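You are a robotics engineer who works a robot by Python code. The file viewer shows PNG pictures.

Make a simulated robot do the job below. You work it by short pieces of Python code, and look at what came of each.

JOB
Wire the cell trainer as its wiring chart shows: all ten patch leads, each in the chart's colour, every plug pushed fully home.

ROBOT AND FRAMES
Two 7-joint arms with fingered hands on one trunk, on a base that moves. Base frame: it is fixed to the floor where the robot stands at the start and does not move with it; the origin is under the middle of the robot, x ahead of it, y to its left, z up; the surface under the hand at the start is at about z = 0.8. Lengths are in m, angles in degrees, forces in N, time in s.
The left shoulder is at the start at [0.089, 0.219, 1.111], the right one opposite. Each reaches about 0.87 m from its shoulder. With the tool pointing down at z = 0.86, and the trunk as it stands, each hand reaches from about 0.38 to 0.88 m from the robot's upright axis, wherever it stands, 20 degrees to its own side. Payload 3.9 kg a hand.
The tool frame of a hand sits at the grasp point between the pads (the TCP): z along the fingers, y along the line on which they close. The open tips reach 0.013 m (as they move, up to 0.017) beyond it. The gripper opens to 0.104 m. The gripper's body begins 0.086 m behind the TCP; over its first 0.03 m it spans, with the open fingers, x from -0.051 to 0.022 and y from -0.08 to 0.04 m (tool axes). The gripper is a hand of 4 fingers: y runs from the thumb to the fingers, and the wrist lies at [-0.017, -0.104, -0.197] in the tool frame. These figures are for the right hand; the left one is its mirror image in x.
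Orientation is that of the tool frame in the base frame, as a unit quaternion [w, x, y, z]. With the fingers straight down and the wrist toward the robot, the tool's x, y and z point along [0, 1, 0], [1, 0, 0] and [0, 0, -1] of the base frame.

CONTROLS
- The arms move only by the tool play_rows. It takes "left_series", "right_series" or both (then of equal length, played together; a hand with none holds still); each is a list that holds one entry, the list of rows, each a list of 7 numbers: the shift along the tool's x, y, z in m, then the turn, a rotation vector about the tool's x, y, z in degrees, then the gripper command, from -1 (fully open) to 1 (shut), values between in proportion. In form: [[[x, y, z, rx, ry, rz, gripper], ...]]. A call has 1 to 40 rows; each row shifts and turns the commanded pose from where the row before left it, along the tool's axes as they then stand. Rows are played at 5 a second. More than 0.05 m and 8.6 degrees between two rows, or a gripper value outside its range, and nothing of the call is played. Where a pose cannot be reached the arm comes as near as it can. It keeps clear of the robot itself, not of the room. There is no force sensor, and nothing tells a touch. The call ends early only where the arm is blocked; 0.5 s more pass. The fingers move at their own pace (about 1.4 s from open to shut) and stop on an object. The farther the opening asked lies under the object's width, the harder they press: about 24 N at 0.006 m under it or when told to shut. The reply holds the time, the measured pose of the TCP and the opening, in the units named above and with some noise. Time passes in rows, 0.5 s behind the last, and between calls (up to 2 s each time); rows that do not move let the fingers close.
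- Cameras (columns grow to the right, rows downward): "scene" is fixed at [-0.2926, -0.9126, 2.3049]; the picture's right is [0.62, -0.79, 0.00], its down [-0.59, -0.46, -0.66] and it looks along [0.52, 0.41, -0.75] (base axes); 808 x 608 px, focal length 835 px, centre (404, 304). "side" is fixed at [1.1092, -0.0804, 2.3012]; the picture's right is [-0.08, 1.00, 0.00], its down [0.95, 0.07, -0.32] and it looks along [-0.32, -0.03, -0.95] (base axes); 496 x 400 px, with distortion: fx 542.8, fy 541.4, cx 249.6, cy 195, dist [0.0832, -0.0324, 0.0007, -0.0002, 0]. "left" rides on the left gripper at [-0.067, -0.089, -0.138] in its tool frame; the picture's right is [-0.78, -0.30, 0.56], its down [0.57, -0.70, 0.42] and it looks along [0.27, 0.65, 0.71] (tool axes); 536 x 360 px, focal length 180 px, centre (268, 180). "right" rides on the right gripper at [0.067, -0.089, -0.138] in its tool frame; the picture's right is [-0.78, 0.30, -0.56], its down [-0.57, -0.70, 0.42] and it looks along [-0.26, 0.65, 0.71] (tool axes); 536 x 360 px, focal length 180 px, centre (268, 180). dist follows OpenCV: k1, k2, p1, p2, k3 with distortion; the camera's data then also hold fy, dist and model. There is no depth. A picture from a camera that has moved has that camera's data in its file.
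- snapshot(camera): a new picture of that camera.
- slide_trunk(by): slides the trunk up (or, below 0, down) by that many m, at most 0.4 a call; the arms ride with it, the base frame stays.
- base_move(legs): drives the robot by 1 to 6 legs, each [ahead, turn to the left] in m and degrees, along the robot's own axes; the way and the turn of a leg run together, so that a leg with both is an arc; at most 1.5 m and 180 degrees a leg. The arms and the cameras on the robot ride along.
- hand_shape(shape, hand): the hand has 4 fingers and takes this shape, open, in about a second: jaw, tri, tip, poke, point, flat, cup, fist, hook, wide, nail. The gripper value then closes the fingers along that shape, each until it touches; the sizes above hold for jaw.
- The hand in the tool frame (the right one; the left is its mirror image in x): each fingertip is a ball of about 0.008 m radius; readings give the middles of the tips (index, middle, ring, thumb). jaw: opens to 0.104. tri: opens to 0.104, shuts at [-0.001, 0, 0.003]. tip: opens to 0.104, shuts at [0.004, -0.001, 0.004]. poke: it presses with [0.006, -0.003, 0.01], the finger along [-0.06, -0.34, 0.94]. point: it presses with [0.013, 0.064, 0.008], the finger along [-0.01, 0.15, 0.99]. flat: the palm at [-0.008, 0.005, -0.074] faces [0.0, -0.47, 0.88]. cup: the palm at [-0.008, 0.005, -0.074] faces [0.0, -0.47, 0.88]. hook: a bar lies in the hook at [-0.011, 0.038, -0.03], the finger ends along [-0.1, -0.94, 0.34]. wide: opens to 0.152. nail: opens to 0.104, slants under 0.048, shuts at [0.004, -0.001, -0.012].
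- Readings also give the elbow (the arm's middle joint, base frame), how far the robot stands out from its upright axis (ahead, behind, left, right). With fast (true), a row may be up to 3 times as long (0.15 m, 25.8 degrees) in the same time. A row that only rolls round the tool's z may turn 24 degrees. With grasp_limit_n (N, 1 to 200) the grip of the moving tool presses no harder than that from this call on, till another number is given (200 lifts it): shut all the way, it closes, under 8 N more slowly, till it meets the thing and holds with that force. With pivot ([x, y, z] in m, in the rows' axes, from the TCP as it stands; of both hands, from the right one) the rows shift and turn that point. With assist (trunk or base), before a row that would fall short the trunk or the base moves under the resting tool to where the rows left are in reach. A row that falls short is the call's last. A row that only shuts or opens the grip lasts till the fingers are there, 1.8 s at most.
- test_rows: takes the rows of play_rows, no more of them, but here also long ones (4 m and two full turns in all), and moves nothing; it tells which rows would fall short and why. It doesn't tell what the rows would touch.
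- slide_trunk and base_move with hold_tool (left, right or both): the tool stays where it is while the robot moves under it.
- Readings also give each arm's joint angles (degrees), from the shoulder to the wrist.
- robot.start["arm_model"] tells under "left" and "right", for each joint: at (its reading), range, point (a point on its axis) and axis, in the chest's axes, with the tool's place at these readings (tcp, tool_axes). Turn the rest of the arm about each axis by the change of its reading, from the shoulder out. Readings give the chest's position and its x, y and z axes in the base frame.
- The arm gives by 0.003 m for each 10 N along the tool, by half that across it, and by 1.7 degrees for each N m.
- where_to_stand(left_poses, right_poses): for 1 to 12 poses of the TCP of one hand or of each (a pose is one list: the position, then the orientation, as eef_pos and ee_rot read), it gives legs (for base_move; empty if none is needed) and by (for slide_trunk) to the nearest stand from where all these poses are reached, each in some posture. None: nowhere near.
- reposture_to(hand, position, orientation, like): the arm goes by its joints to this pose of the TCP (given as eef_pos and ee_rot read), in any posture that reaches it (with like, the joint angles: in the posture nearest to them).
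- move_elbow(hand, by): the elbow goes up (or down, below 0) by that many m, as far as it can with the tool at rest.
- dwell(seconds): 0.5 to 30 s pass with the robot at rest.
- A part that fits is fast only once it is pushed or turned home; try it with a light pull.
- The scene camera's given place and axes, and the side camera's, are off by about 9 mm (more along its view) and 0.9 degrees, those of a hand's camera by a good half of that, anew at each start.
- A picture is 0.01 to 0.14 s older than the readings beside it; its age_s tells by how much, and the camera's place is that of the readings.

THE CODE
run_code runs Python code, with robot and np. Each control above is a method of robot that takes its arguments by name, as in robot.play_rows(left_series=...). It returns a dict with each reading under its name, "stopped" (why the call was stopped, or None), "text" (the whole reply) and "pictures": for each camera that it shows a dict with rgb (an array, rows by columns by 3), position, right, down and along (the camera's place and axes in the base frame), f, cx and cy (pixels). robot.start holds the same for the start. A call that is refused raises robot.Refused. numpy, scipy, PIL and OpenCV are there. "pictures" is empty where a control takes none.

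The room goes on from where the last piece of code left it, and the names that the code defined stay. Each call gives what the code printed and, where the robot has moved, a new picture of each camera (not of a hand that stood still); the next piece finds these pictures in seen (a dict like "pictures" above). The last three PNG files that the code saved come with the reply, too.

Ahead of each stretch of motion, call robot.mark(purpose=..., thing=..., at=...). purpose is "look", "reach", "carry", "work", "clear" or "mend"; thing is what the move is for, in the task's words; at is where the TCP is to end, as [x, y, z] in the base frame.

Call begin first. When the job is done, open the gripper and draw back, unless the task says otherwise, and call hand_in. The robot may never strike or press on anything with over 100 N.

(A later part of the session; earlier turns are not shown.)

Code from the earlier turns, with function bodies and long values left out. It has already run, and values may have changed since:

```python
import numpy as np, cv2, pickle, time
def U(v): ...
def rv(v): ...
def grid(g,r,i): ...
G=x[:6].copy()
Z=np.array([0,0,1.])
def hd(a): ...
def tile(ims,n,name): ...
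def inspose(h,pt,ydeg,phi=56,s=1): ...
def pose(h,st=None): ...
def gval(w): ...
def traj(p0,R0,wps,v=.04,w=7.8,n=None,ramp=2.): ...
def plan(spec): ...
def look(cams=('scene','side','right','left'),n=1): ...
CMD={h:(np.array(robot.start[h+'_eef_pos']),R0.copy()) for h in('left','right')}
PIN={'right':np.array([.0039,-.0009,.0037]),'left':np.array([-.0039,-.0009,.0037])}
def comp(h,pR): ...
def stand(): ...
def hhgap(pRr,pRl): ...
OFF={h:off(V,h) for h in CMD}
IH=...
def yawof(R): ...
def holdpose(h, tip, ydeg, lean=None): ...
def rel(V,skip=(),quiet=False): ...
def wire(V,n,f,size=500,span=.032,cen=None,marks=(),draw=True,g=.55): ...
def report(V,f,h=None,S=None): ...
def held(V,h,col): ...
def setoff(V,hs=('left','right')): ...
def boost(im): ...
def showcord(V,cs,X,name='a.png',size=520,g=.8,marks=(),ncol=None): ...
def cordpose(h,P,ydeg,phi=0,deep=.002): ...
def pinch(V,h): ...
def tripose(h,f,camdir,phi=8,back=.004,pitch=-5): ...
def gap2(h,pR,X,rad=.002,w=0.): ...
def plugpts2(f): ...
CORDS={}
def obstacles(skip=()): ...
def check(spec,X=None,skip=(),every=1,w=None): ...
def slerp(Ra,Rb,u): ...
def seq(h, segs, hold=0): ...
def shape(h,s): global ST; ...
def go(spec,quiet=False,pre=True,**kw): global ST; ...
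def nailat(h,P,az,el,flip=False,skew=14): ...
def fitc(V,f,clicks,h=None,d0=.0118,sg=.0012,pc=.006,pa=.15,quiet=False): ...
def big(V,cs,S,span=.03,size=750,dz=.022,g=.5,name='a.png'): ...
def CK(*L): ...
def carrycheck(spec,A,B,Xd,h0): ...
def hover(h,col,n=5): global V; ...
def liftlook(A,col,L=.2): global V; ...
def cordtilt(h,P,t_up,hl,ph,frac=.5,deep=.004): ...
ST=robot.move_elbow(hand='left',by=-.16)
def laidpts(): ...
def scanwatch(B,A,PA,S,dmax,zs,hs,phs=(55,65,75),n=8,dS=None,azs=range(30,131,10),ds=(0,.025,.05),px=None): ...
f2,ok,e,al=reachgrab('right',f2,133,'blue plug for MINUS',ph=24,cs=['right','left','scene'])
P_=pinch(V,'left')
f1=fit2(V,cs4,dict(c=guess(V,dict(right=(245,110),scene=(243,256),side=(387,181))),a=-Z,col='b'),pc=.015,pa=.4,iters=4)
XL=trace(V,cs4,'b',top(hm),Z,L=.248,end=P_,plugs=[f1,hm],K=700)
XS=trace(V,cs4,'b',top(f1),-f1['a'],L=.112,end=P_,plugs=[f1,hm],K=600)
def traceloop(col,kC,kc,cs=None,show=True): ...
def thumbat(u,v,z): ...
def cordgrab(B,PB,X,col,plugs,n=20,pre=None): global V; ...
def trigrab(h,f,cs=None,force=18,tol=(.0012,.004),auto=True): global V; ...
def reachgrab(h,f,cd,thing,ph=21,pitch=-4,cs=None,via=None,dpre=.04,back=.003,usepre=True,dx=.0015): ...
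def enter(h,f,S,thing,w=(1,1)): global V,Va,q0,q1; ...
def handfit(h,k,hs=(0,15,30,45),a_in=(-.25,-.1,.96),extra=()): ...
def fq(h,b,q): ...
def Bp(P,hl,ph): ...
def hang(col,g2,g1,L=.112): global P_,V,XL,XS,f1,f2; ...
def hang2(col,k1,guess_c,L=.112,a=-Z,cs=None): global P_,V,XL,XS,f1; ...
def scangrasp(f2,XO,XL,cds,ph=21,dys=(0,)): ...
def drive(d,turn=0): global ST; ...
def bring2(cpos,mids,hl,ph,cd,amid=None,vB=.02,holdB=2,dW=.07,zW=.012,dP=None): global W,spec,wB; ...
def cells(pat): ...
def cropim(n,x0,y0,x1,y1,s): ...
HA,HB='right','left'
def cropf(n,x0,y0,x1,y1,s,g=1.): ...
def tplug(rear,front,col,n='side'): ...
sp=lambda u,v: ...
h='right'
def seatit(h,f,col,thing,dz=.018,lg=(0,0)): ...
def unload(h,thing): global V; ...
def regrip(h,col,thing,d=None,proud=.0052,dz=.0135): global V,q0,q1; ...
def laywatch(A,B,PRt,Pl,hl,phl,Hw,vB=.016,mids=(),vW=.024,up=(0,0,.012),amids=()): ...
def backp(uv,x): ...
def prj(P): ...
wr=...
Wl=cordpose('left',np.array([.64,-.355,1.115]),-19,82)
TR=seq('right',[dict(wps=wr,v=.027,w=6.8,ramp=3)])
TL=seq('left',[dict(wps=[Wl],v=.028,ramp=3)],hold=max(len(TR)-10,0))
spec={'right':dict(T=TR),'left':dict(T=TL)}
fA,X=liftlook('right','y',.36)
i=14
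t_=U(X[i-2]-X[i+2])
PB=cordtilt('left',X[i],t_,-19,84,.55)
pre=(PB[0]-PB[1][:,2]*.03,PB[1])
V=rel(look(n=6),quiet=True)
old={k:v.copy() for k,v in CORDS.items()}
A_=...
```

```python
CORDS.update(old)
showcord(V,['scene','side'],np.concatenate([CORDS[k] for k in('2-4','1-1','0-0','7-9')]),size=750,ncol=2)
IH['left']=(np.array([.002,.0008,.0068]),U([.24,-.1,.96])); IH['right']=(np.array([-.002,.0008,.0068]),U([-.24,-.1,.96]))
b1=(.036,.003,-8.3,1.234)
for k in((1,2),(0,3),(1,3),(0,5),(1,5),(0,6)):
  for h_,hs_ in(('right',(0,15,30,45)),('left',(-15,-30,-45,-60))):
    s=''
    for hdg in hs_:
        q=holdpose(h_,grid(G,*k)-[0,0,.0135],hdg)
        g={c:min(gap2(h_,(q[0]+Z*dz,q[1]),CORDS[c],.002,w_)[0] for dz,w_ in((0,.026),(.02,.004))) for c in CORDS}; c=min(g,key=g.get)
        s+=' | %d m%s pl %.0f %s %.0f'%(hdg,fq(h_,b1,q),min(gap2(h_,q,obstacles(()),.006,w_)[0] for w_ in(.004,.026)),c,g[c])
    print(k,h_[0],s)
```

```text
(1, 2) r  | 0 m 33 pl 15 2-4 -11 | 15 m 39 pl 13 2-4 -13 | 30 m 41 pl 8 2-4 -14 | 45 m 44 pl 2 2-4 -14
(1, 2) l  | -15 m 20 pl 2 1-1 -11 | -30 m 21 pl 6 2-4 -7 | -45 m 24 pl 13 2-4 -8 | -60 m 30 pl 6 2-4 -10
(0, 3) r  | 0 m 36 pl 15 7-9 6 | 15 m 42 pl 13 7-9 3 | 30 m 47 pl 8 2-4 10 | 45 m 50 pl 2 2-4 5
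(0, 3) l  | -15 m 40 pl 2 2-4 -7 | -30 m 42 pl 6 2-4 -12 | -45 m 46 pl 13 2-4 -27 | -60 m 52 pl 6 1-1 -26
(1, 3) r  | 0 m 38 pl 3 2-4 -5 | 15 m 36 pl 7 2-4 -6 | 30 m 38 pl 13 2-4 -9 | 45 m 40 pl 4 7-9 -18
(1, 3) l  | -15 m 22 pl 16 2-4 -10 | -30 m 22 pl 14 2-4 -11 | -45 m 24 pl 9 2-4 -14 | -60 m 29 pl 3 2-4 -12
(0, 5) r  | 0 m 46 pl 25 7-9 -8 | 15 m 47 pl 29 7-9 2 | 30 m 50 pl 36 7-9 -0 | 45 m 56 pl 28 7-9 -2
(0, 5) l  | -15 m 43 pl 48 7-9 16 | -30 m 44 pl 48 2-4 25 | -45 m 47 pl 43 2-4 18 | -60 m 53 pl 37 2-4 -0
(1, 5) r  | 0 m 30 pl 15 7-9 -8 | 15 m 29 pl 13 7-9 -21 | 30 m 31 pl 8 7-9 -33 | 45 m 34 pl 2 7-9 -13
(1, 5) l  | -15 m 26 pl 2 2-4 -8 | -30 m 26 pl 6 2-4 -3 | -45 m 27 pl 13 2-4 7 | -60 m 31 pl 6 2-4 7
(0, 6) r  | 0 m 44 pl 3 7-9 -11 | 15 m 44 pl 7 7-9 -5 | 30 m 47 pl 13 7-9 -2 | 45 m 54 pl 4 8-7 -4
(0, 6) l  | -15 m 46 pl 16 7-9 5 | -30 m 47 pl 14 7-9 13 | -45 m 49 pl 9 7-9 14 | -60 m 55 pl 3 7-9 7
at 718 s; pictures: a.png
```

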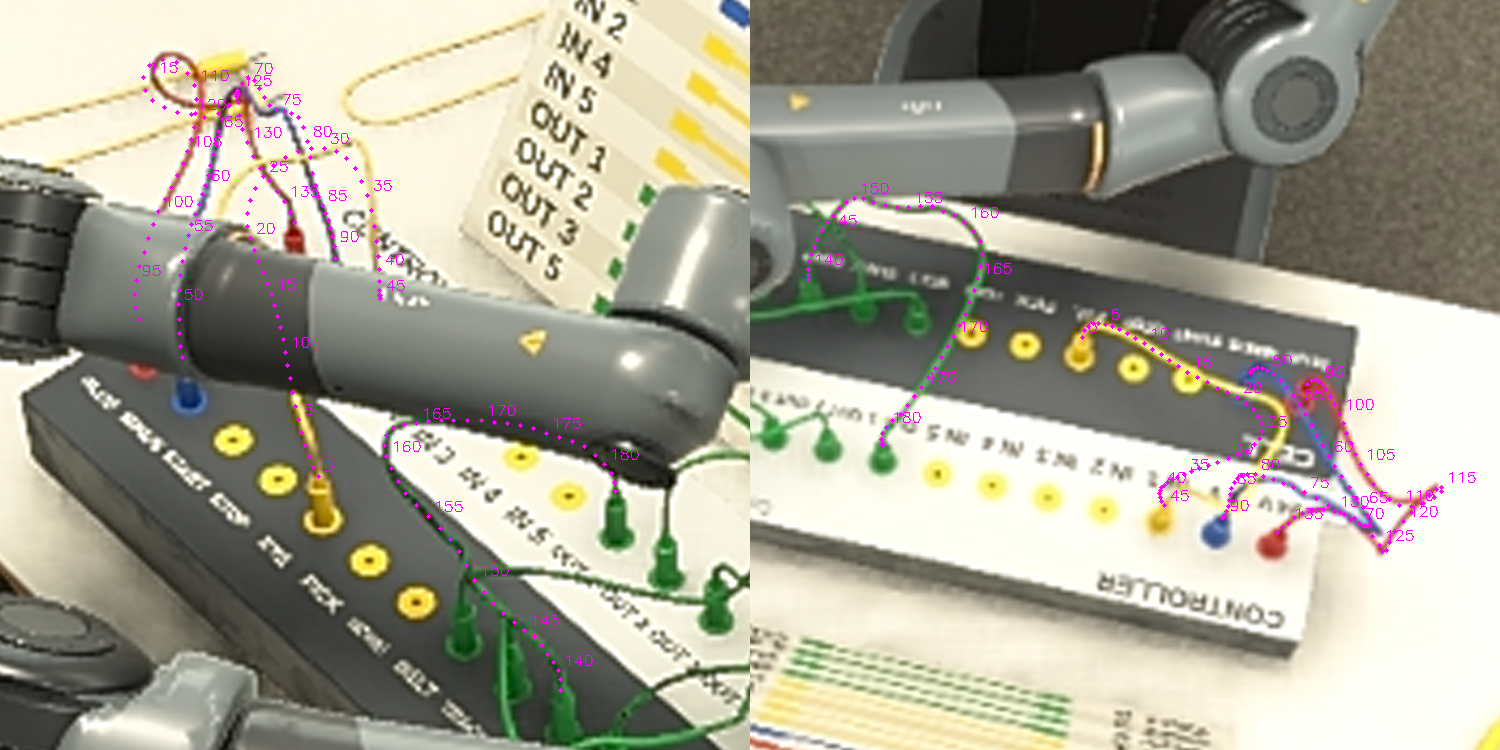

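```python
key=(1,2); S=grid(G,*key)
robot.mark(purpose='carry',thing='yellow patch lead (IN 2 to START)',at=[.495,.035,1.24])
p0=pose('right')[0]; drive(-.066); fA=dict(fA,c=fA['c']+pose('right')[0]-p0)
V=rel(look(n=1),quiet=True); setoff(V); print(S,pinch(V,'left'),fA['c'],stand())
P0=pinch(V,'left')-OFF['left'][0]; dR=hd(-109)
La=Bp(P0+[0,0,.02],-19,66); Ra=nailat('right',P0+[0,0,.02]+dR*.088+Z*.082,-109,8,True); Rb=(Ra[0]+dR*.05+Z*.035,Ra[1])
TB=traj(*CMD['left'],[La],n=6,ramp=1); TA=traj(*CMD['right'],[Ra],n=len(TB),ramp=1); n=len(TA); print(n,len(TB))
TB+=[TB[-1]]*(n+3-len(TB)); TA+=[TA[-1]]+traj(*TA[-1],[Rb],n=3,ramp=1)
wB=[Bp(p,hh,ph) for p,hh,ph in((P0+[0,.015,.06],-19,52),([.55,-.36,1.305],-19,50),([.53,-.17,1.315],-21,55),([.505,-.02,1.285],-24,57),([.495,.035,1.24],-26,58))]
wA=[inspose('right',np.array([.55,-.50,1.27]),-15,15,-1),inspose('right',np.array([.54,-.28,1.17]),10,22,-1),inspose('right',np.array([.53,-.065,1.075]),25,22,-1)]
TB+=traj(*TB[-1],wB,.033,ramp=3); TA+=[TA[-1]]*6; TA+=traj(*TA[-1],wA,.036,ramp=3)
spec={'left':dict(T=TB),'right':dict(T=TA,gs=[1.]*n+[gval(.034)])}
print('span',[round(float(np.linalg.norm((a[0]+a[1]@IH['right'][0]*0+a[1]@np.array([.005,-.0025,-.0114]))-(b[0]+b[1]@(PIN['left']-[0,0,.004]))))*1e3) for a,b in zip(TA[:n],TB)])
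check(spec,every=2)
```

```text
base None [0.0414, 0.0014, -8.3] [0.0413, 0.0025, 1.233] 719.2
left no sockets
right no sockets
[0.5461 0.0672 0.8531] [ 0.5607 -0.4385  1.1213] [ 0.562  -0.4799  1.2399] (0.0413, 0.0025, np.float64(-8.45341932944845), 1.233)
6 6
span [126, 123, 121, 121, 121, 122]
 0 hh   47 | l [ 0.562 -0.435  1.124] floor 233.4 chart 236 plugs 197.4 laid (106.3, (34, 72)) | r [ 0.557 -0.495  1.233] floor 407.6 chart 358 plugs 386.6 laid (280.8, (2, 72))
 2 hh   61 | l [ 0.562 -0.436  1.132] floor 252.5 chart 243 plugs 222.7 laid (125.8, (34, 72)) | r [ 0.546 -0.509  1.225] floor 408.6 chart 375 plugs 390.1 laid (284.9, (9, 72))
 4 hh   79 | l [ 0.561 -0.438  1.14 ] floor 270.5 chart 251 plugs 242.1 laid (143.4, (30, 72)) | r [ 0.534 -0.523  1.218] floor 407.0 chart 392 plugs 393.3 laid (288.2, (9, 72))
 6 hh   85 | l [ 0.561 -0.438  1.142] floor 274.0 chart 253 plugs 247.1 laid (146.8, (30, 72)) | r [ 0.531 -0.527  1.216] floor 405.8 chart 392 plugs 393.5 laid (288.0, (0, 72))
 8 hh  129 | l [ 0.561 -0.438  1.142] floor 274.0 chart 253 plugs 247.1 laid (146.8, (30, 72)) | r [ 0.519 -0.562  1.242] floor 432.1 chart 432 plugs 437.2 laid (332.1, (0, 72))
10 hh  125 | l [ 0.561 -0.433  1.156] floor 289.9 chart 264 plugs 263.9 laid (162.4, (30, 72)) | r [ 0.515 -0.574  1.251] floor 440.8 chart 445 plugs 451.8 laid (346.9, (0, 72))
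12 hh   95 | l [ 0.56  -0.415  1.206] floor 340.8 chart 292 plugs 310.7 laid (212.4, (31, 72)) | r [ 0.515 -0.574  1.251] floor 440.8 chart 445 plugs 451.8 laid (346.9, (0, 72))
14 hh   99 | l [ 0.554 -0.385  1.281] floor 412.4 chart 337 plugs 378.4 laid (284.6, (31, 72)) | r [ 0.515 -0.574  1.251] floor 440.8 chart 445 plugs 451.8 laid (346.9, (0, 72))
16 hh  115 | l [ 0.548 -0.344  1.308] floor 437.9 chart 359 plugs 401.1 laid (309.7, (18, 71)) | r [ 0.517 -0.571  1.253] floor 443.2 chart 442 plugs 451.8 laid (346.7, (0, 72))
18 hh  173 | l [ 0.541 -0.278  1.313] floor 441.5 chart 372 plugs 406.2 laid (310.2, (31, 258)) | r [ 0.535 -0.546  1.267] floor 457.5 chart 420 plugs 447.1 laid (341.3, (0, 72))
20 hh  243 | l [ 0.534 -0.202  1.316] floor 442.6 chart 387 plugs 407.3 laid (316.9, (30, 301)) | r [ 0.55  -0.5    1.274] floor 448.9 chart 390 plugs 429.1 laid (323.2, (0, 72))
22 hh  262 | l [ 0.524 -0.132  1.313] floor 439.5 chart 400 plugs 404.6 laid (304.3, (31, 302)) | r [ 0.548 -0.439  1.257] floor 413.1 chart 359 plugs 387.3 laid (284.3, (9, 72))
24 hh  267 | l [ 0.513 -0.064  1.3  ] floor 425.2 chart 408 plugs 388.7 laid (289.1, (18, 302)) | r [ 0.544 -0.367  1.219] floor 357.8 chart 326 plugs 327.6 laid (227.9, (18, 72))
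26 hh  268 | l [ 0.502 -0.004  1.277] floor 401.5 chart 412 plugs 365.6 laid (276.9, (18, 303)) | r [ 0.54  -0.292  1.18 ] floor 312.1 chart 305 plugs 276.4 laid (188.5, (18, 71))
28 hh  234 | l [0.496 0.03  1.245] floor 369.3 chart 404 plugs 334.8 laid (259.2, (18, 304)) | r [ 0.537 -0.223  1.148] floor 280.7 chart 300 plugs 246.1 laid (151.5, (18, 258))
30 hh  179 | l [0.495 0.035 1.241] floor 364.9 chart 403 plugs 329.9 laid (255.4, (31, 217)) | r [ 0.534 -0.153  1.117] floor 249.8 chart 296 plugs 214.9 laid (123.5, (0, 299))
32 hh  132 | l [0.495 0.035 1.241] floor 364.9 chart 403 plugs 329.9 laid (255.4, (31, 217)) | r [ 0.531 -0.089  1.089] floor 221.7 chart 291 plugs 188.4 laid (83.8, (0, 302))
34 hh  114 | l [0.495 0.035 1.241] floor 364.9 chart 403 plugs 329.9 laid (255.4, (31, 217)) | r [ 0.53  -0.066  1.079] floor 211.6 chart 289 plugs 182.3 laid (75.0, (0, 303))
35 rows: every row is in reach
at 720 s; pictures: scene, right, left, side
```

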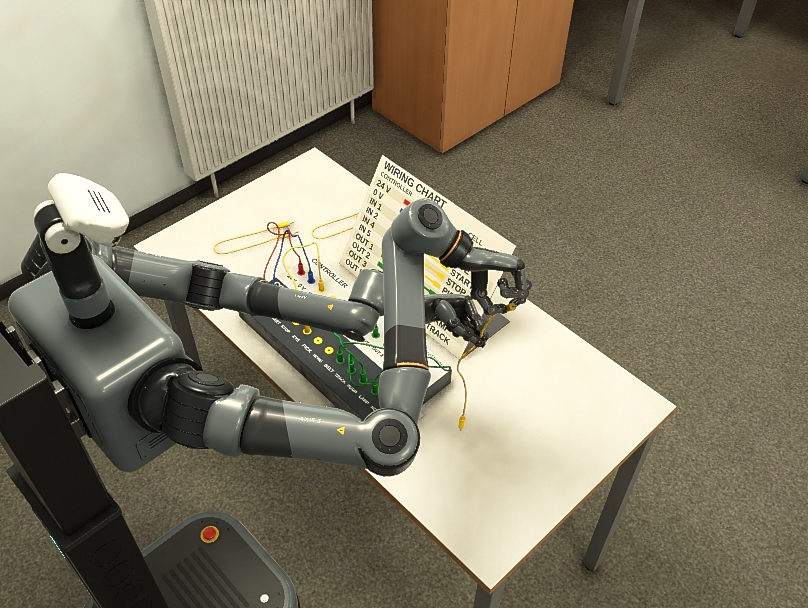

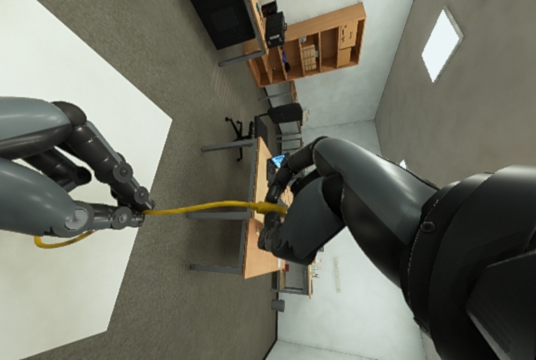

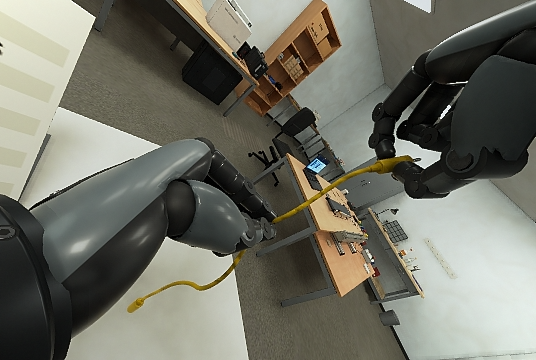

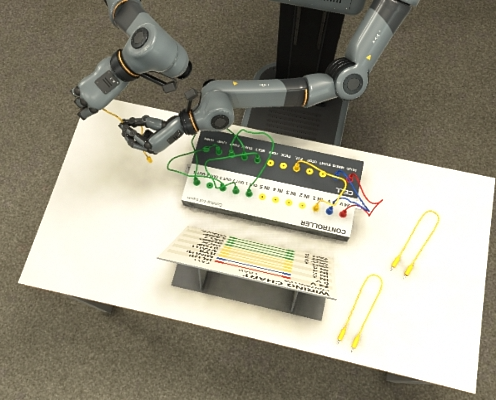

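```python
go(spec); shape('right','tri'); print(ST['chest position'])
V=rel(look(n=1),quiet=True)
```

```text
35 rows, clock 729.8
  left [0.4946 0.0361 1.2426] err [-0.2  1.6  1.8] w 0.0001 q [18, 65, 10, 138, 102, -60, 62]
  right [ 0.531  -0.0644  1.0828] err [0.9 1.2 3.7] w 0.0343 q [36, 37, -29, 128, 56, -81, 42]
[0.0398, 0.0029, 1.2325]
at 731 s; pictures: scene, right, left, side
```

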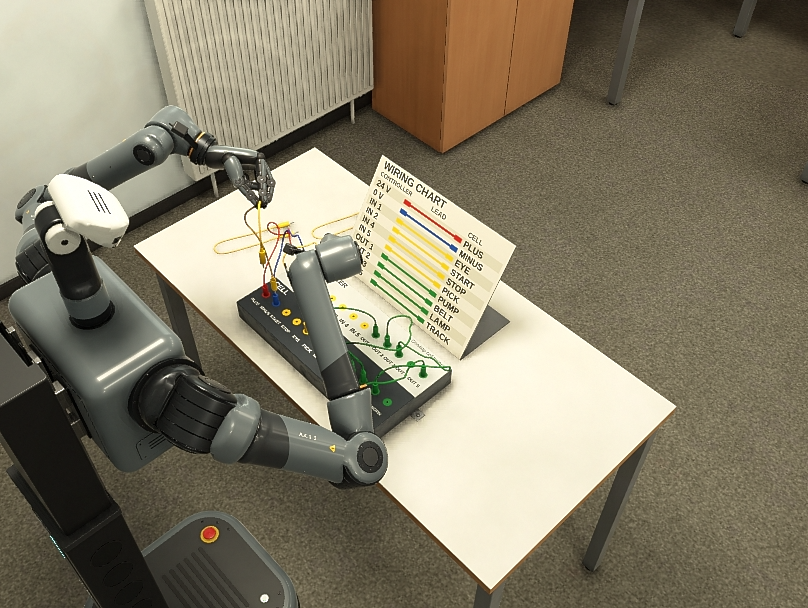

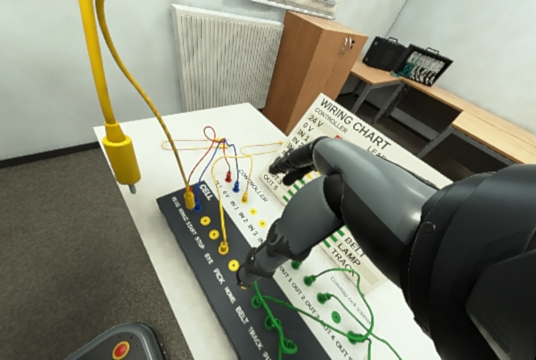

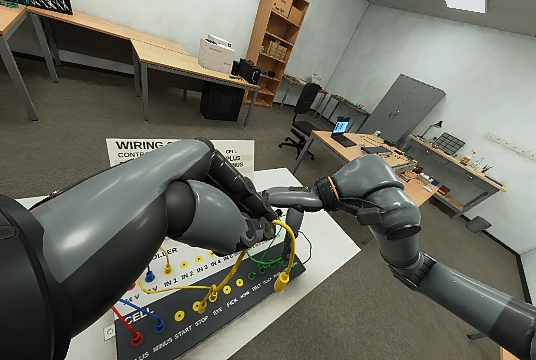

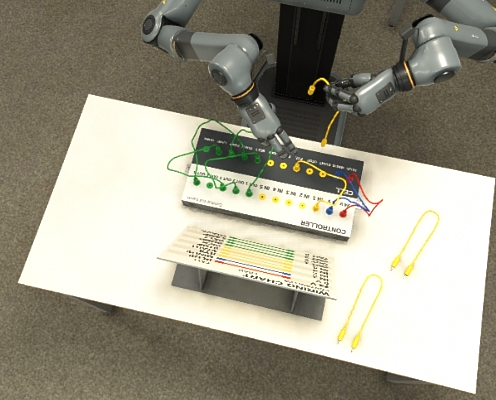

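```python
V=look(n=2)
hang('y',dict(right=(189,199),left=(202,307),scene=(274,285),side=(324,142)),dict(right=(122,160),left=(283,281),scene=(263,256),side=(311,90)))
XO=np.r_[plugpts2(f1),XS]; h0=yawof(CMD[HB][1]); print(S,h0)
scangrasp(f2,XO,XL,(105,120,135,150))
PRt=holdpose('right',S+[0,0,.006],15)
dS=(np.r_[XS[:8],plugpts2(f1)]-P_)@rv([0,0,-h0]).T
res=scanwatch(HB,HA,PRt,S,.215,(1.0,1.025,1.05,1.075),range(-40,31,10),dS=dS,azs=range(50,151,10))
```

```text
[0.5098 0.0531 0.9873] [[-0.01, 0.94], [-0.36, -0.36], [-0.96, -0.99], [-0.48, 0.24]]
c [0.5092 0.0519 0.9901] lean(deg x,y) [-2.8 -1.8] sd [0.42 0.55 0.57] rms 0.21
[0.4485 0.0002 1.1508] [[0.32, -0.21], [-0.31, -0.2], [-1.27, 0.88], [-0.58, -1.07]]
c [0.449  0.0012 1.1496] lean(deg x,y) [-6.1 -2.7] sd [0.1  0.26 0.15] rms 0.16
pinch [0.4947 0.0351 1.2393]
[[0.51, 0.053, 1.012], [0.508, 0.054, 1.043], [0.506, 0.059, 1.075], [0.503, 0.063, 1.107], [0.496, 0.067, 1.137], [0.485, 0.075, 1.167], [0.482, 0.071, 1.197], [0.489, 0.052, 1.221]]
[0.5461 0.0672 0.8531] -24.05716190804919
0 105 other leg -12 own cord  15 los  45 laid  45 hands  57 True
0 120 other leg  -8 own cord  15 los  22 laid  42 hands  62 True
0 135 other leg  -3 own cord  15 los   0 laid  40 hands  63 True
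0 150 other leg   5 own cord  14 los  13 laid  38 hands  67 True
[0.578, 0.248, 1.0] 0 75 gap 0.16 az 102 daz 76 el 40 los 0.015 0.007 0.033 px [298.0, 295.0] short 105.6 45 laid 65.2
[0.578, 0.248, 1.0] 10 75 gap 0.157 az 106 daz 72 el 41 los 0.015 0.01 0.048 px [301.0, 317.0] short 100.7 40 laid 66.8
[0.578, 0.248, 1.0] -10 75 gap 0.16 az 98 daz 80 el 39 los 0.015 0.005 0.018 px [292.0, 277.0] short 112.1 53 laid 61.9
[0.573, 0.218, 1.0] 0 75 gap 0.131 az 104 daz 74 el 42 los 0.014 0.009 0.022 px [285.0, 294.0] short 76.6 20 laid 55.1
[0.546, 0.251, 1.0] 0 75 gap 0.163 az 108 daz 70 el 39 los 0.016 0.011 0.018 px [292.0, 277.0] short 113.6 61 laid 90.0
[0.573, 0.218, 1.0] -10 75 gap 0.13 az 100 daz 79 el 41 los 0.012 0.006 0.009 px [281.0, 277.0] short 83.8 29 laid 48.0
[0.609, 0.24, 1.0] 0 75 gap 0.153 az 96 daz 82 el 41 los 0.014 0.004 0.048 px [301.0, 317.0] short 97.6 30 laid 39.9
[0.578, 0.248, 1.0] 0 65 gap 0.16 az 103 daz 75 el 43 los 0.014 0.008 0.038 px [318.0, 287.0] short 105.6 45 laid 66.5
at 731 s; pictures: a.png
```

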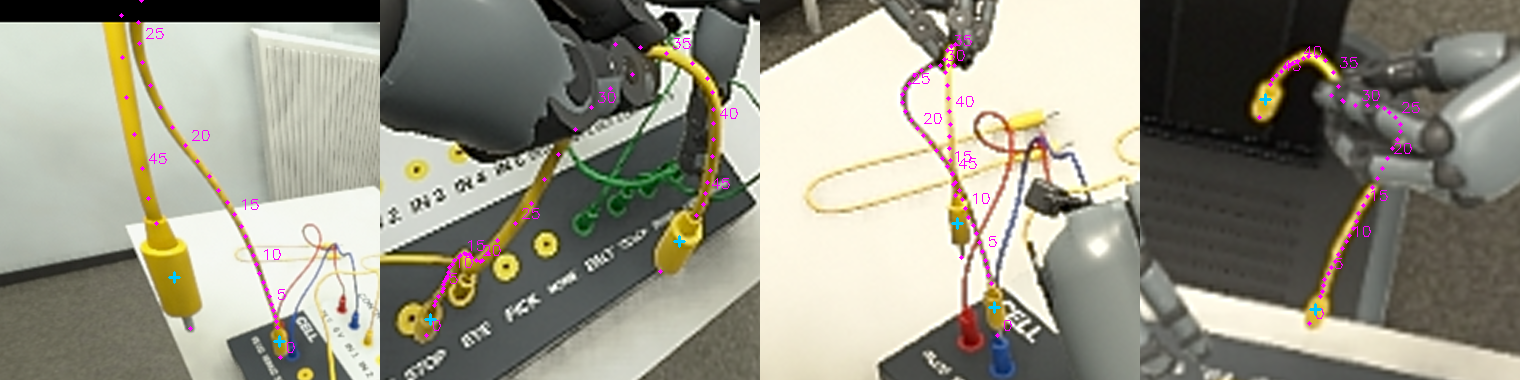

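```python
scangrasp(f2,XO,XL,(90,105,120,135,150,165,175),dys=(-30,0,25,45))
for hl in(-54,-24,0,20): print(hl,fq('left',stand(),Bp(P_,hl,58)))
```

```text
-30 90 other leg  -8 own cord  15 los  22 laid  38 hands  57 True
-30 105 other leg  -3 own cord  15 los   0 laid  42 hands  66 True
-30 120 other leg   5 own cord  14 los  13 laid  41 hands  72 True
-30 135 other leg  26 own cord  14 los  36 laid  39 hands  77 True
-30 150 other leg  49 own cord  12 los  58 laid  39 hands  83 True
-30 165 other leg  71 own cord  11 los  77 laid  37 hands  90 True
-30 175 other leg  86 own cord   9 los  89 laid  38 hands  94 True
0 90 other leg -24 own cord  13 los  66 laid  45 hands  52 True
0 105 other leg -12 own cord  15 los  45 laid  45 hands  57 True
0 120 other leg  -8 own cord  15 los  22 laid  42 hands  62 True
0 135 other leg  -3 own cord  15 los   0 laid  40 hands  63 True
0 150 other leg   5 own cord  14 los  13 laid  38 hands  67 True
0 165 other leg  26 own cord  14 los  36 laid  38 hands  74 True
0 175 other leg  42 own cord  13 los  51 laid  40 hands  77 True
25 90 other leg  -5 own cord   9 los  96 laid  49 hands  57 True
25 105 other leg -18 own cord  11 los  78 laid  49 hands  57 True
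25 120 other leg -22 own cord  14 los  59 laid  45 hands  60 True
25 135 other leg  -6 own cord  15 los  37 laid  42 hands  57 True
25 150 other leg  -4 own cord  15 los  15 laid  40 hands  57 True
25 165 other leg  -3 own cord  15 los  -1 laid  42 hands  61 True
25 175 other leg   5 own cord  14 los  13 laid  44 hands  65 True
45 90 other leg  19 own cord   5 los 115 laid  51 hands  65 True
45 105 other leg   0 own cord   8 los 101 laid  53 hands  62 True
45 120 other leg -12 own cord  10 los  84 laid  48 hands  61 True
45 135 other leg -24 own cord  13 los  66 laid  44 hands  58 True
45 150 other leg -12 own cord  15 los  45 laid  44 hands  54 True
45 165 other leg  -8 own cord  15 los  22 laid  46 hands  55 True
45 175 other leg  -3 own cord  15 los   7 laid  49 hands  57 True
-54  26
-24  11
0   -
20   -
at 731 s; pictures: none, as the robot has not moved
```

```python
for cd in(160,166):
    PG_=tripose('right',f2,hd(cd),phi=21,back=.003,pitch=-4); pre=(PG_[0]-hd(cd)*.04+Z*.005,PG_[1])
    for via in(None,(np.array([.555,.0,1.035]),slerp(CMD['right'][1],PG_[1],.85))):
        sp_={'right':dict(wps=([via] if via else [])+[comp('right',pre),comp('right',PG_)+(.013,)],v=.028,g=gval(.030),gr=(0,1e-3))}
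        pp=plan(sp_)['right'][0]; print(cd,via is not None,round(yawof(PG_[1])),[gap2('right',q,XO,.005,.03)[0] for q in pp],'own',min(gap2('right',q,XL,.002,.04)[0] for q in pp[:-2]),'laid',min(gap2('right',q,laidpts(),.003,.05)[0] for q in pp),fq('right',stand(),PG_))
```

```text
160 False 68 [85.1, 71.2, 56.6, 47.9, 45.7, 48.6, 53.2, 44.2, 31.6, 23.3, 21.4] own 25.1 laid 34.5  42
160 True 68 [88.8, 88.6, 86.0, 82.5, 77.8, 68.0, 54.8, 44.2, 31.7, 23.4, 21.4] own 24.9 laid 35.5  42
166 False 74 [85.2, 71.6, 57.6, 49.8, 48.9, 53.4, 62.1, 56.0, 42.8, 32.9, 30.3] own 24.6 laid 35.9  45
166 True 74 [89.3, 92.6, 92.9, 91.4, 88.4, 85.0, 73.2, 63.0, 53.7, 41.8, 32.8, 30.3] own 24.2 laid 35.9  45
at 731 s; pictures: none, as the robot has not moved
```

```python
fg,ok,e,al=reachgrab('right',f2,160,'yellow plug for START',ph=18,cs=['right','left','side'],back=.003,dx=0)
V=rel(look(n=1),quiet=True); V=rel(look(n=6),quiet=True); setoff(V); big(V,['right','left'],fg['c'],span=.026,dz=0,g=.9)
```

```text
laid 35.7 hands 0.067
c [0.5097 0.0516 0.9935] lean(deg x,y) [-4.8 -5. ] sd [0.36 0.53 0.52] rms 0.26
   in hand c [0.6 1.4 2.5] a [-0.304 -0.131  0.944] tips along [-4.1  2.2  4.3] dist [22.1 24.3 26. ]
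axis off centre mm [1.2 1.3] tips along 1.2
closed [[7.2, 8.6, 4.0], [-10.8, 8.0, 3.3], [0.1, -12.5, 3.6]]
at 736 s; pictures: scene, right, side, c.png, a.png
```

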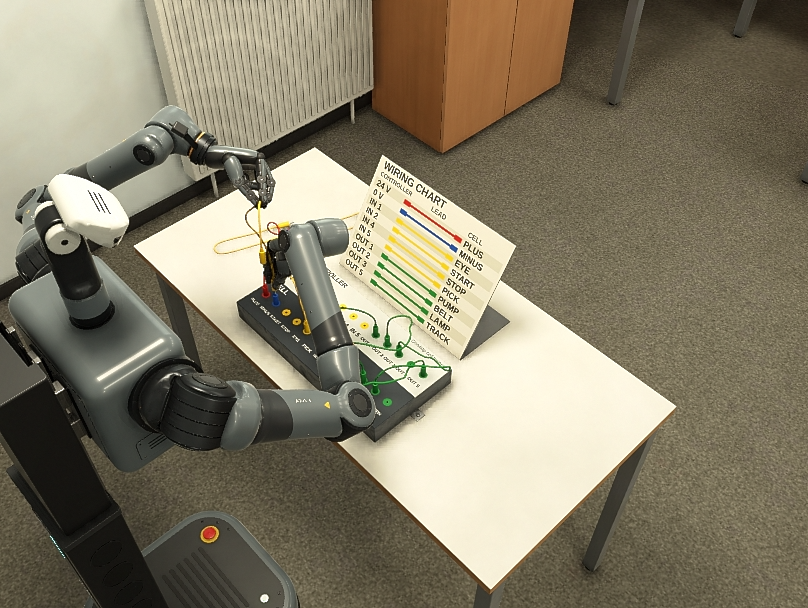

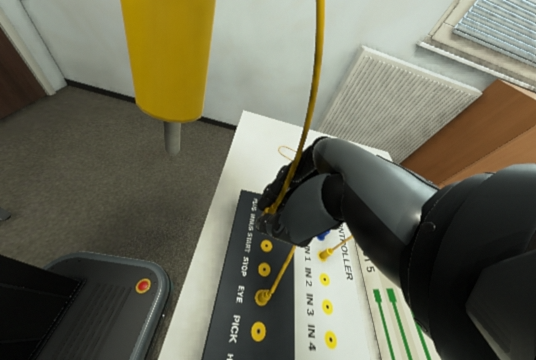

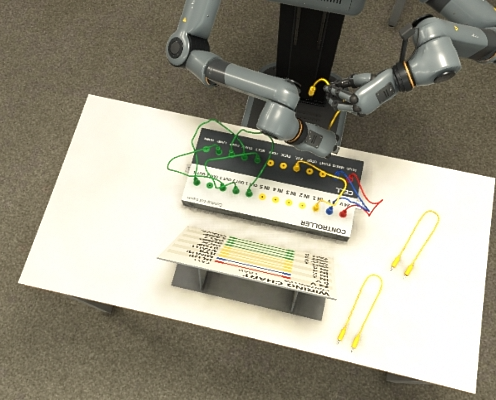

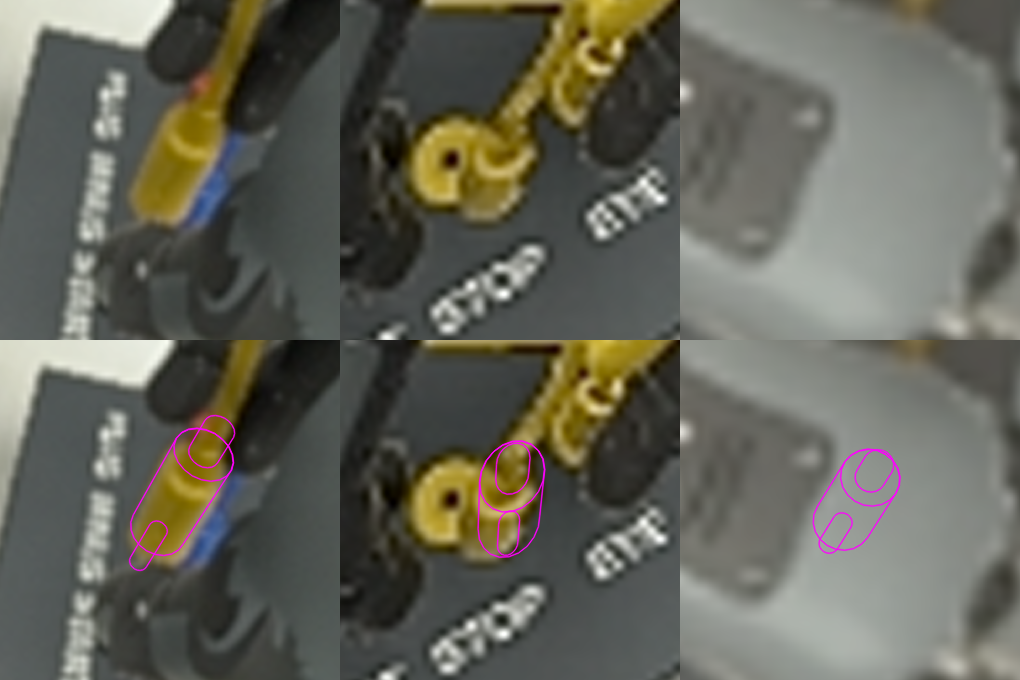

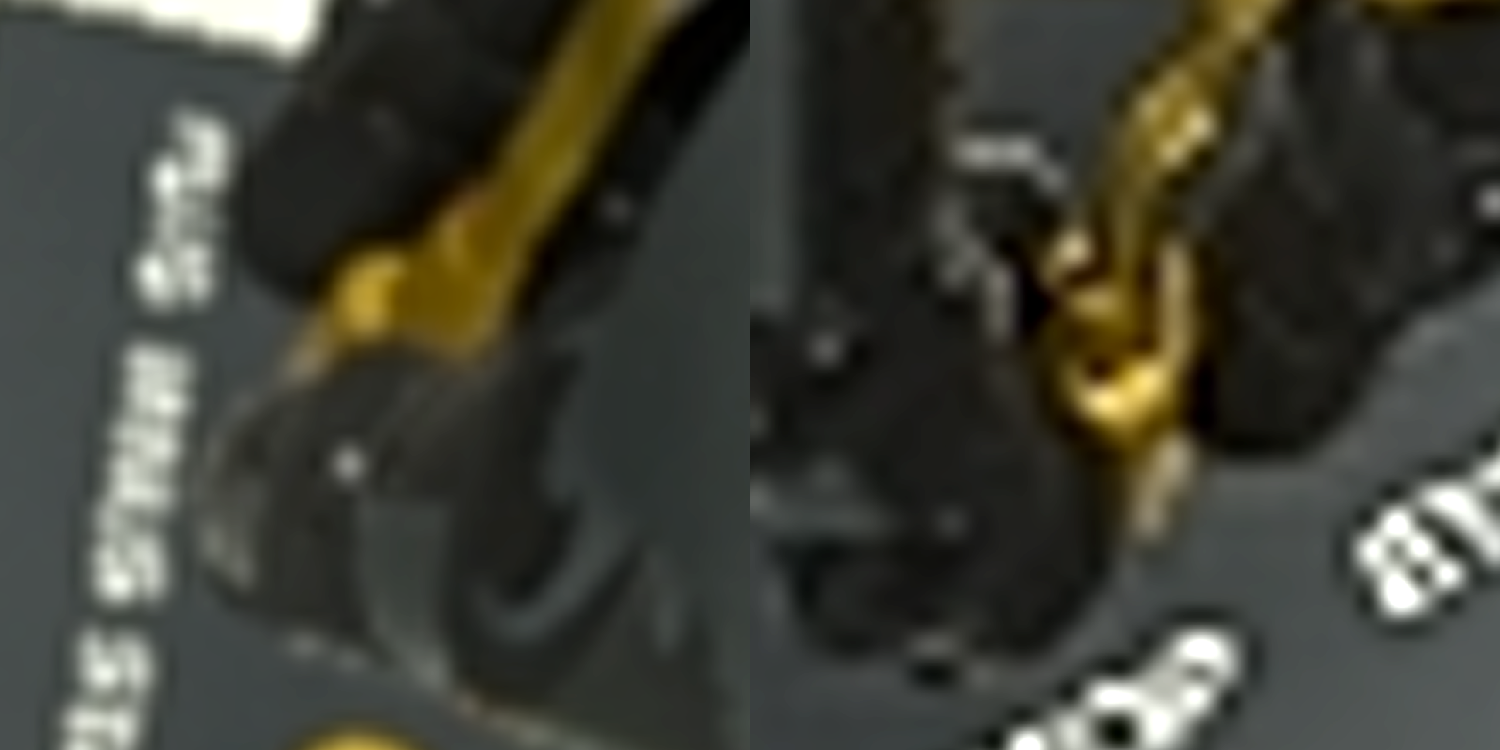

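```python
ck=CK(('right','ring',358,300,.5),('right','ring',378,268,.6),('right','top',485,225,1.),('right','edge',300,350,.7),
      ('left','ring',1075,365,.6),('left','ring',1110,402,.5),('left','ring',1155,385,.6),('left','ring',1180,330,.6),('left','top',1120,285,1.5))
f=fitc(V,dict(held(V,h,'y'),c=np.array([.5092,.0519,.9901])),ck,h,pc=.005,pa=.08); report(V,f,h)
tile([boost(wire(V,n_,f,600,.026,cen=fg['c'],g=.7)) for n_ in('right','left')],2,'b.png')
```

```text
residuals [('r', 'ring', [0.3]), ('r', 'ring', [-0.5]), ('r', 'top', [-0.3, 0.5]), ('r', 'edge', [0.2]), ('l', 'ring', [-0.4]), ('l', 'ring', [0.2]), ('l', 'ring', [0.0]), ('l', 'ring', [-0.7]), ('l', 'top', [0.2, -0.7])]
c [0.5096 0.0502 0.9902] lean(deg x,y) [-6.7 -7.4] sd [2.05 2.38 1.21] rms 0.50
   in hand c [-3.9 -1.1  9.8] a [-0.285 -0.181  0.941] tips along [-10.4  -5.8  -4.9] dist [11.9 11.8 12.7]
at 736 s; pictures: b.png
```

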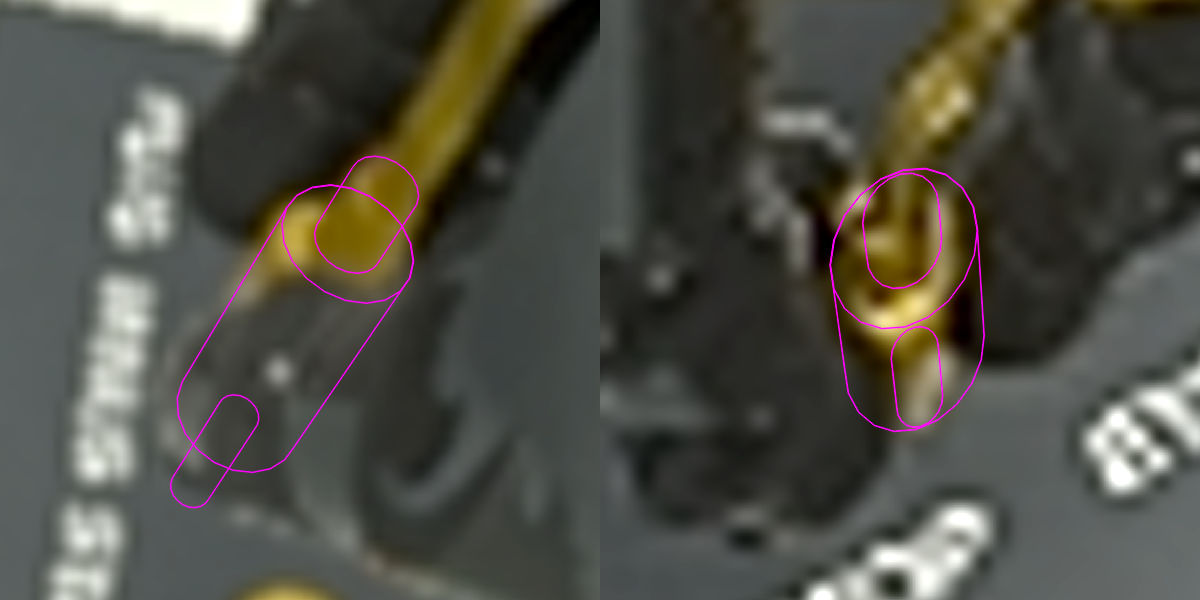

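```python
IH['right']=(np.array([-.003,-.0005,.0098]),U([-.25,-.14,.96]))
for hdg in(0,8,16,24):
    PRt=holdpose('right',S+[0,0,.007],hdg); print(hdg,gap2('right',PRt,obstacles(()),.006,.004),{c:gap2('right',PRt,CORDS[c],.002,.004) for c in('2-4','1-1','7-9')})
PRt=holdpose('right',S+[0,0,.007],14)
pr,Rr=CMD[HA]; Hw=Bp([.574,.246,1.0],0,75)
TB=traj(*CMD[HB],[Bp([.503,.10,1.222],-22,61),Bp([.53,.195,1.135],-12,68),Hw],.022,ramp=2)
TA=[CMD[HA]]*3+traj(pr,Rr,[(PRt[0]+[-.028,.002,.05],slerp(Rr,PRt[1],.7)),(PRt[0]+[-.014,0,.014],PRt[1]),comp(HA,PRt)+(.005,)],.012,n=len(TB)-1)
spec={HA:dict(T=TA),HB:dict(T=TB)}
carrycheck(spec,HA,HB,np.r_[XS[:8],plugpts2(f1)],h0); check(spec,every=2); print(fq('left',stand(),Hw))
```

```text
0 (17.6, (9, 30)) {'2-4': (-7.8, (24, 13)), '1-1': (19.8, (9, 1)), '7-9': (71.3, (36, 25))}
8 (16.4, (9, 30)) {'2-4': (-9.5, (24, 14)), '1-1': (18.5, (9, 1)), '7-9': (61.2, (43, 24))}
16 (15.5, (9, 30)) {'2-4': (-9.2, (24, 15)), '1-1': (17.5, (9, 1)), '7-9': (49.6, (44, 23))}
24 (14.8, (9, 30)) {'2-4': (-9.8, (24, 15)), '1-1': (16.7, (10, 2)), '7-9': (36.9, (44, 24))}
dangling gap, span, hands [(19.2, 243, 68), (35.7, 239, 80), (57.2, 234, 97), (60.1, 232, 113), (59.2, 231, 127), (59.8, 231, 136), (60.5, 230, 137), (64.1, 228, 139), (70.0, 227, 142), (76.6, 226, 146), (83.6, 227, 151), (90.0, 227, 156), (95.3, 225, 159), (97.9, 220, 160), (100.2, 215, 159), (102.5, 211, 159), (103.3, 210, 159), (103.4, 210, 159), (103.5, 210, 159)]
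 0 hh   68 | r [0.509 0.051 0.998] floor 129.7 chart 279 plugs 107.6 laid (57.8, (18, 200)) | l [0.495 0.041 1.24 ] floor 363.8 chart 403 plugs 328.2 laid (253.9, (31, 217))
 2 hh   97 | r [0.509 0.051 0.998] floor 129.7 chart 279 plugs 107.6 laid (57.8, (18, 200)) | l [0.5   0.081 1.23 ] floor 352.5 chart 400 plugs 315.2 laid (243.2, (31, 217))
 4 hh  127 | r [0.509 0.056 0.989] floor 121.5 chart 275 plugs 98.5 laid (51.0, (31, 203)) | l [0.507 0.121 1.211] floor 332.0 chart 392 plugs 294.9 laid (229.7, (31, 215))
 6 hh  137 | r [0.512 0.065 0.972] floor 104.4 chart 266 plugs 80.4 laid (35.7, (31, 202)) | l [0.516 0.158 1.181] floor 300.8 chart 378 plugs 267.1 laid (210.8, (31, 117))
 8 hh  142 | r [0.516 0.069 0.953] floor 86.5 chart 258 plugs 63.6 laid (20.0, (31, 201)) | l [0.527 0.188 1.146] floor 267.7 chart 362 plugs 238.5 laid (173.9, (31, 118))
10 hh  151 | r [0.522 0.069 0.932] floor 66.0 chart 246 plugs 45.6 laid (1.4, (31, 200)) | l [0.539 0.21  1.109] floor 236.7 chart 345 plugs 209.7 laid (139.9, (31, 118))
12 hh  159 | r [0.53  0.067 0.913] floor 46.7 chart 234 plugs 28.0 laid (-8.9, (31, 199)) | l [0.552 0.228 1.069] floor 204.1 chart 326 plugs 178.7 laid (108.5, (31, 118))
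14 hh  159 | r [0.536 0.067 0.902] floor 36.4 chart 224 plugs 20.0 laid (-5.2, (23, 202)) | l [0.566 0.242 1.024] floor 167.7 chart 304 plugs 149.0 laid (82.4, (20, 118))
16 hh  159 | r [0.542 0.067 0.895] floor 29.4 chart 216 plugs 16.0 laid (-10.3, (24, 202)) | l [0.574 0.246 1.001] floor 149.2 chart 290 plugs 135.2 laid (67.0, (20, 119))
18 hh  159 | r [0.544 0.067 0.894] floor 28.4 chart 214 plugs 15.5 laid (-9.6, (24, 202)) | l [0.574 0.246 1.001] floor 149.2 chart 290 plugs 135.2 laid (67.0, (20, 119))
19 rows: every row is in reach
 29
at 736 s; pictures: scene, side
```

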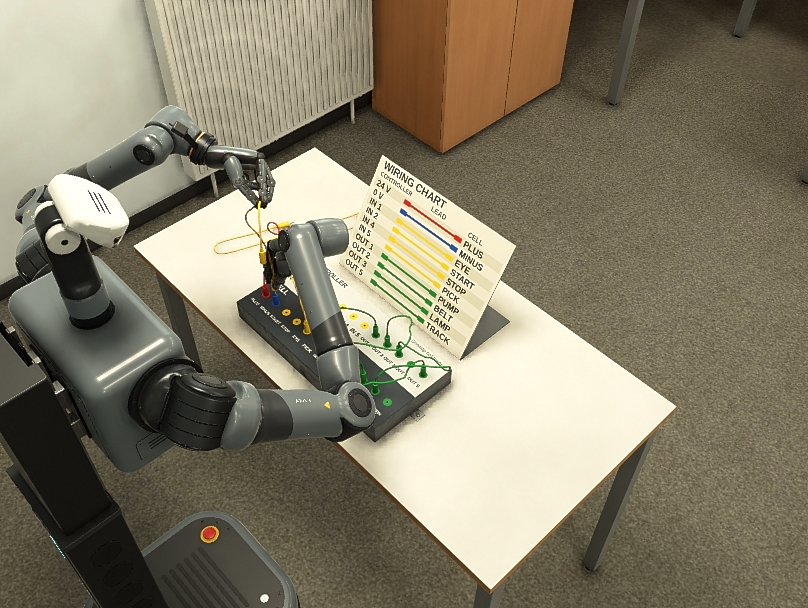

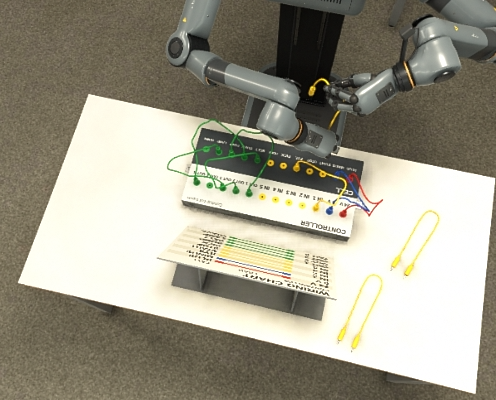

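```python
robot.mark(purpose='carry',thing='yellow plug over START',at=[float(x) for x in PRt[0]])
go(spec); hover(h,'y')
```

```text
19 rows, clock 739.8
  right [0.5419 0.0689 0.8968] err [-1.9  2.   2.4] w 0.0005 q [26, 15, -59, 106, 4, -64, 56]
  left [0.5742 0.2458 1.0013] err [0.2 0.1 0.3] w 0.0001 q [-16, 33, 24, 114, 102, -58, 21]
left no sockets
left no sockets
right n 3 dt [ 1.67 -0.17  0.29] dr [-0.02 -0.    0.02] sd [0.3  0.29 0.37] max px 0.11
 right true [0.5434 0.0691 0.8961] minus cmd mm [-0.35  2.23  1.65] deg [0.01 0.06 0.11] tips [[6.7, 4.3, 3.6], [-10.5, 9.4, 4.7], [0.6, -9.3, 1.4]]
at 740 s; pictures: scene, right, left, side, a.png, b.png
```

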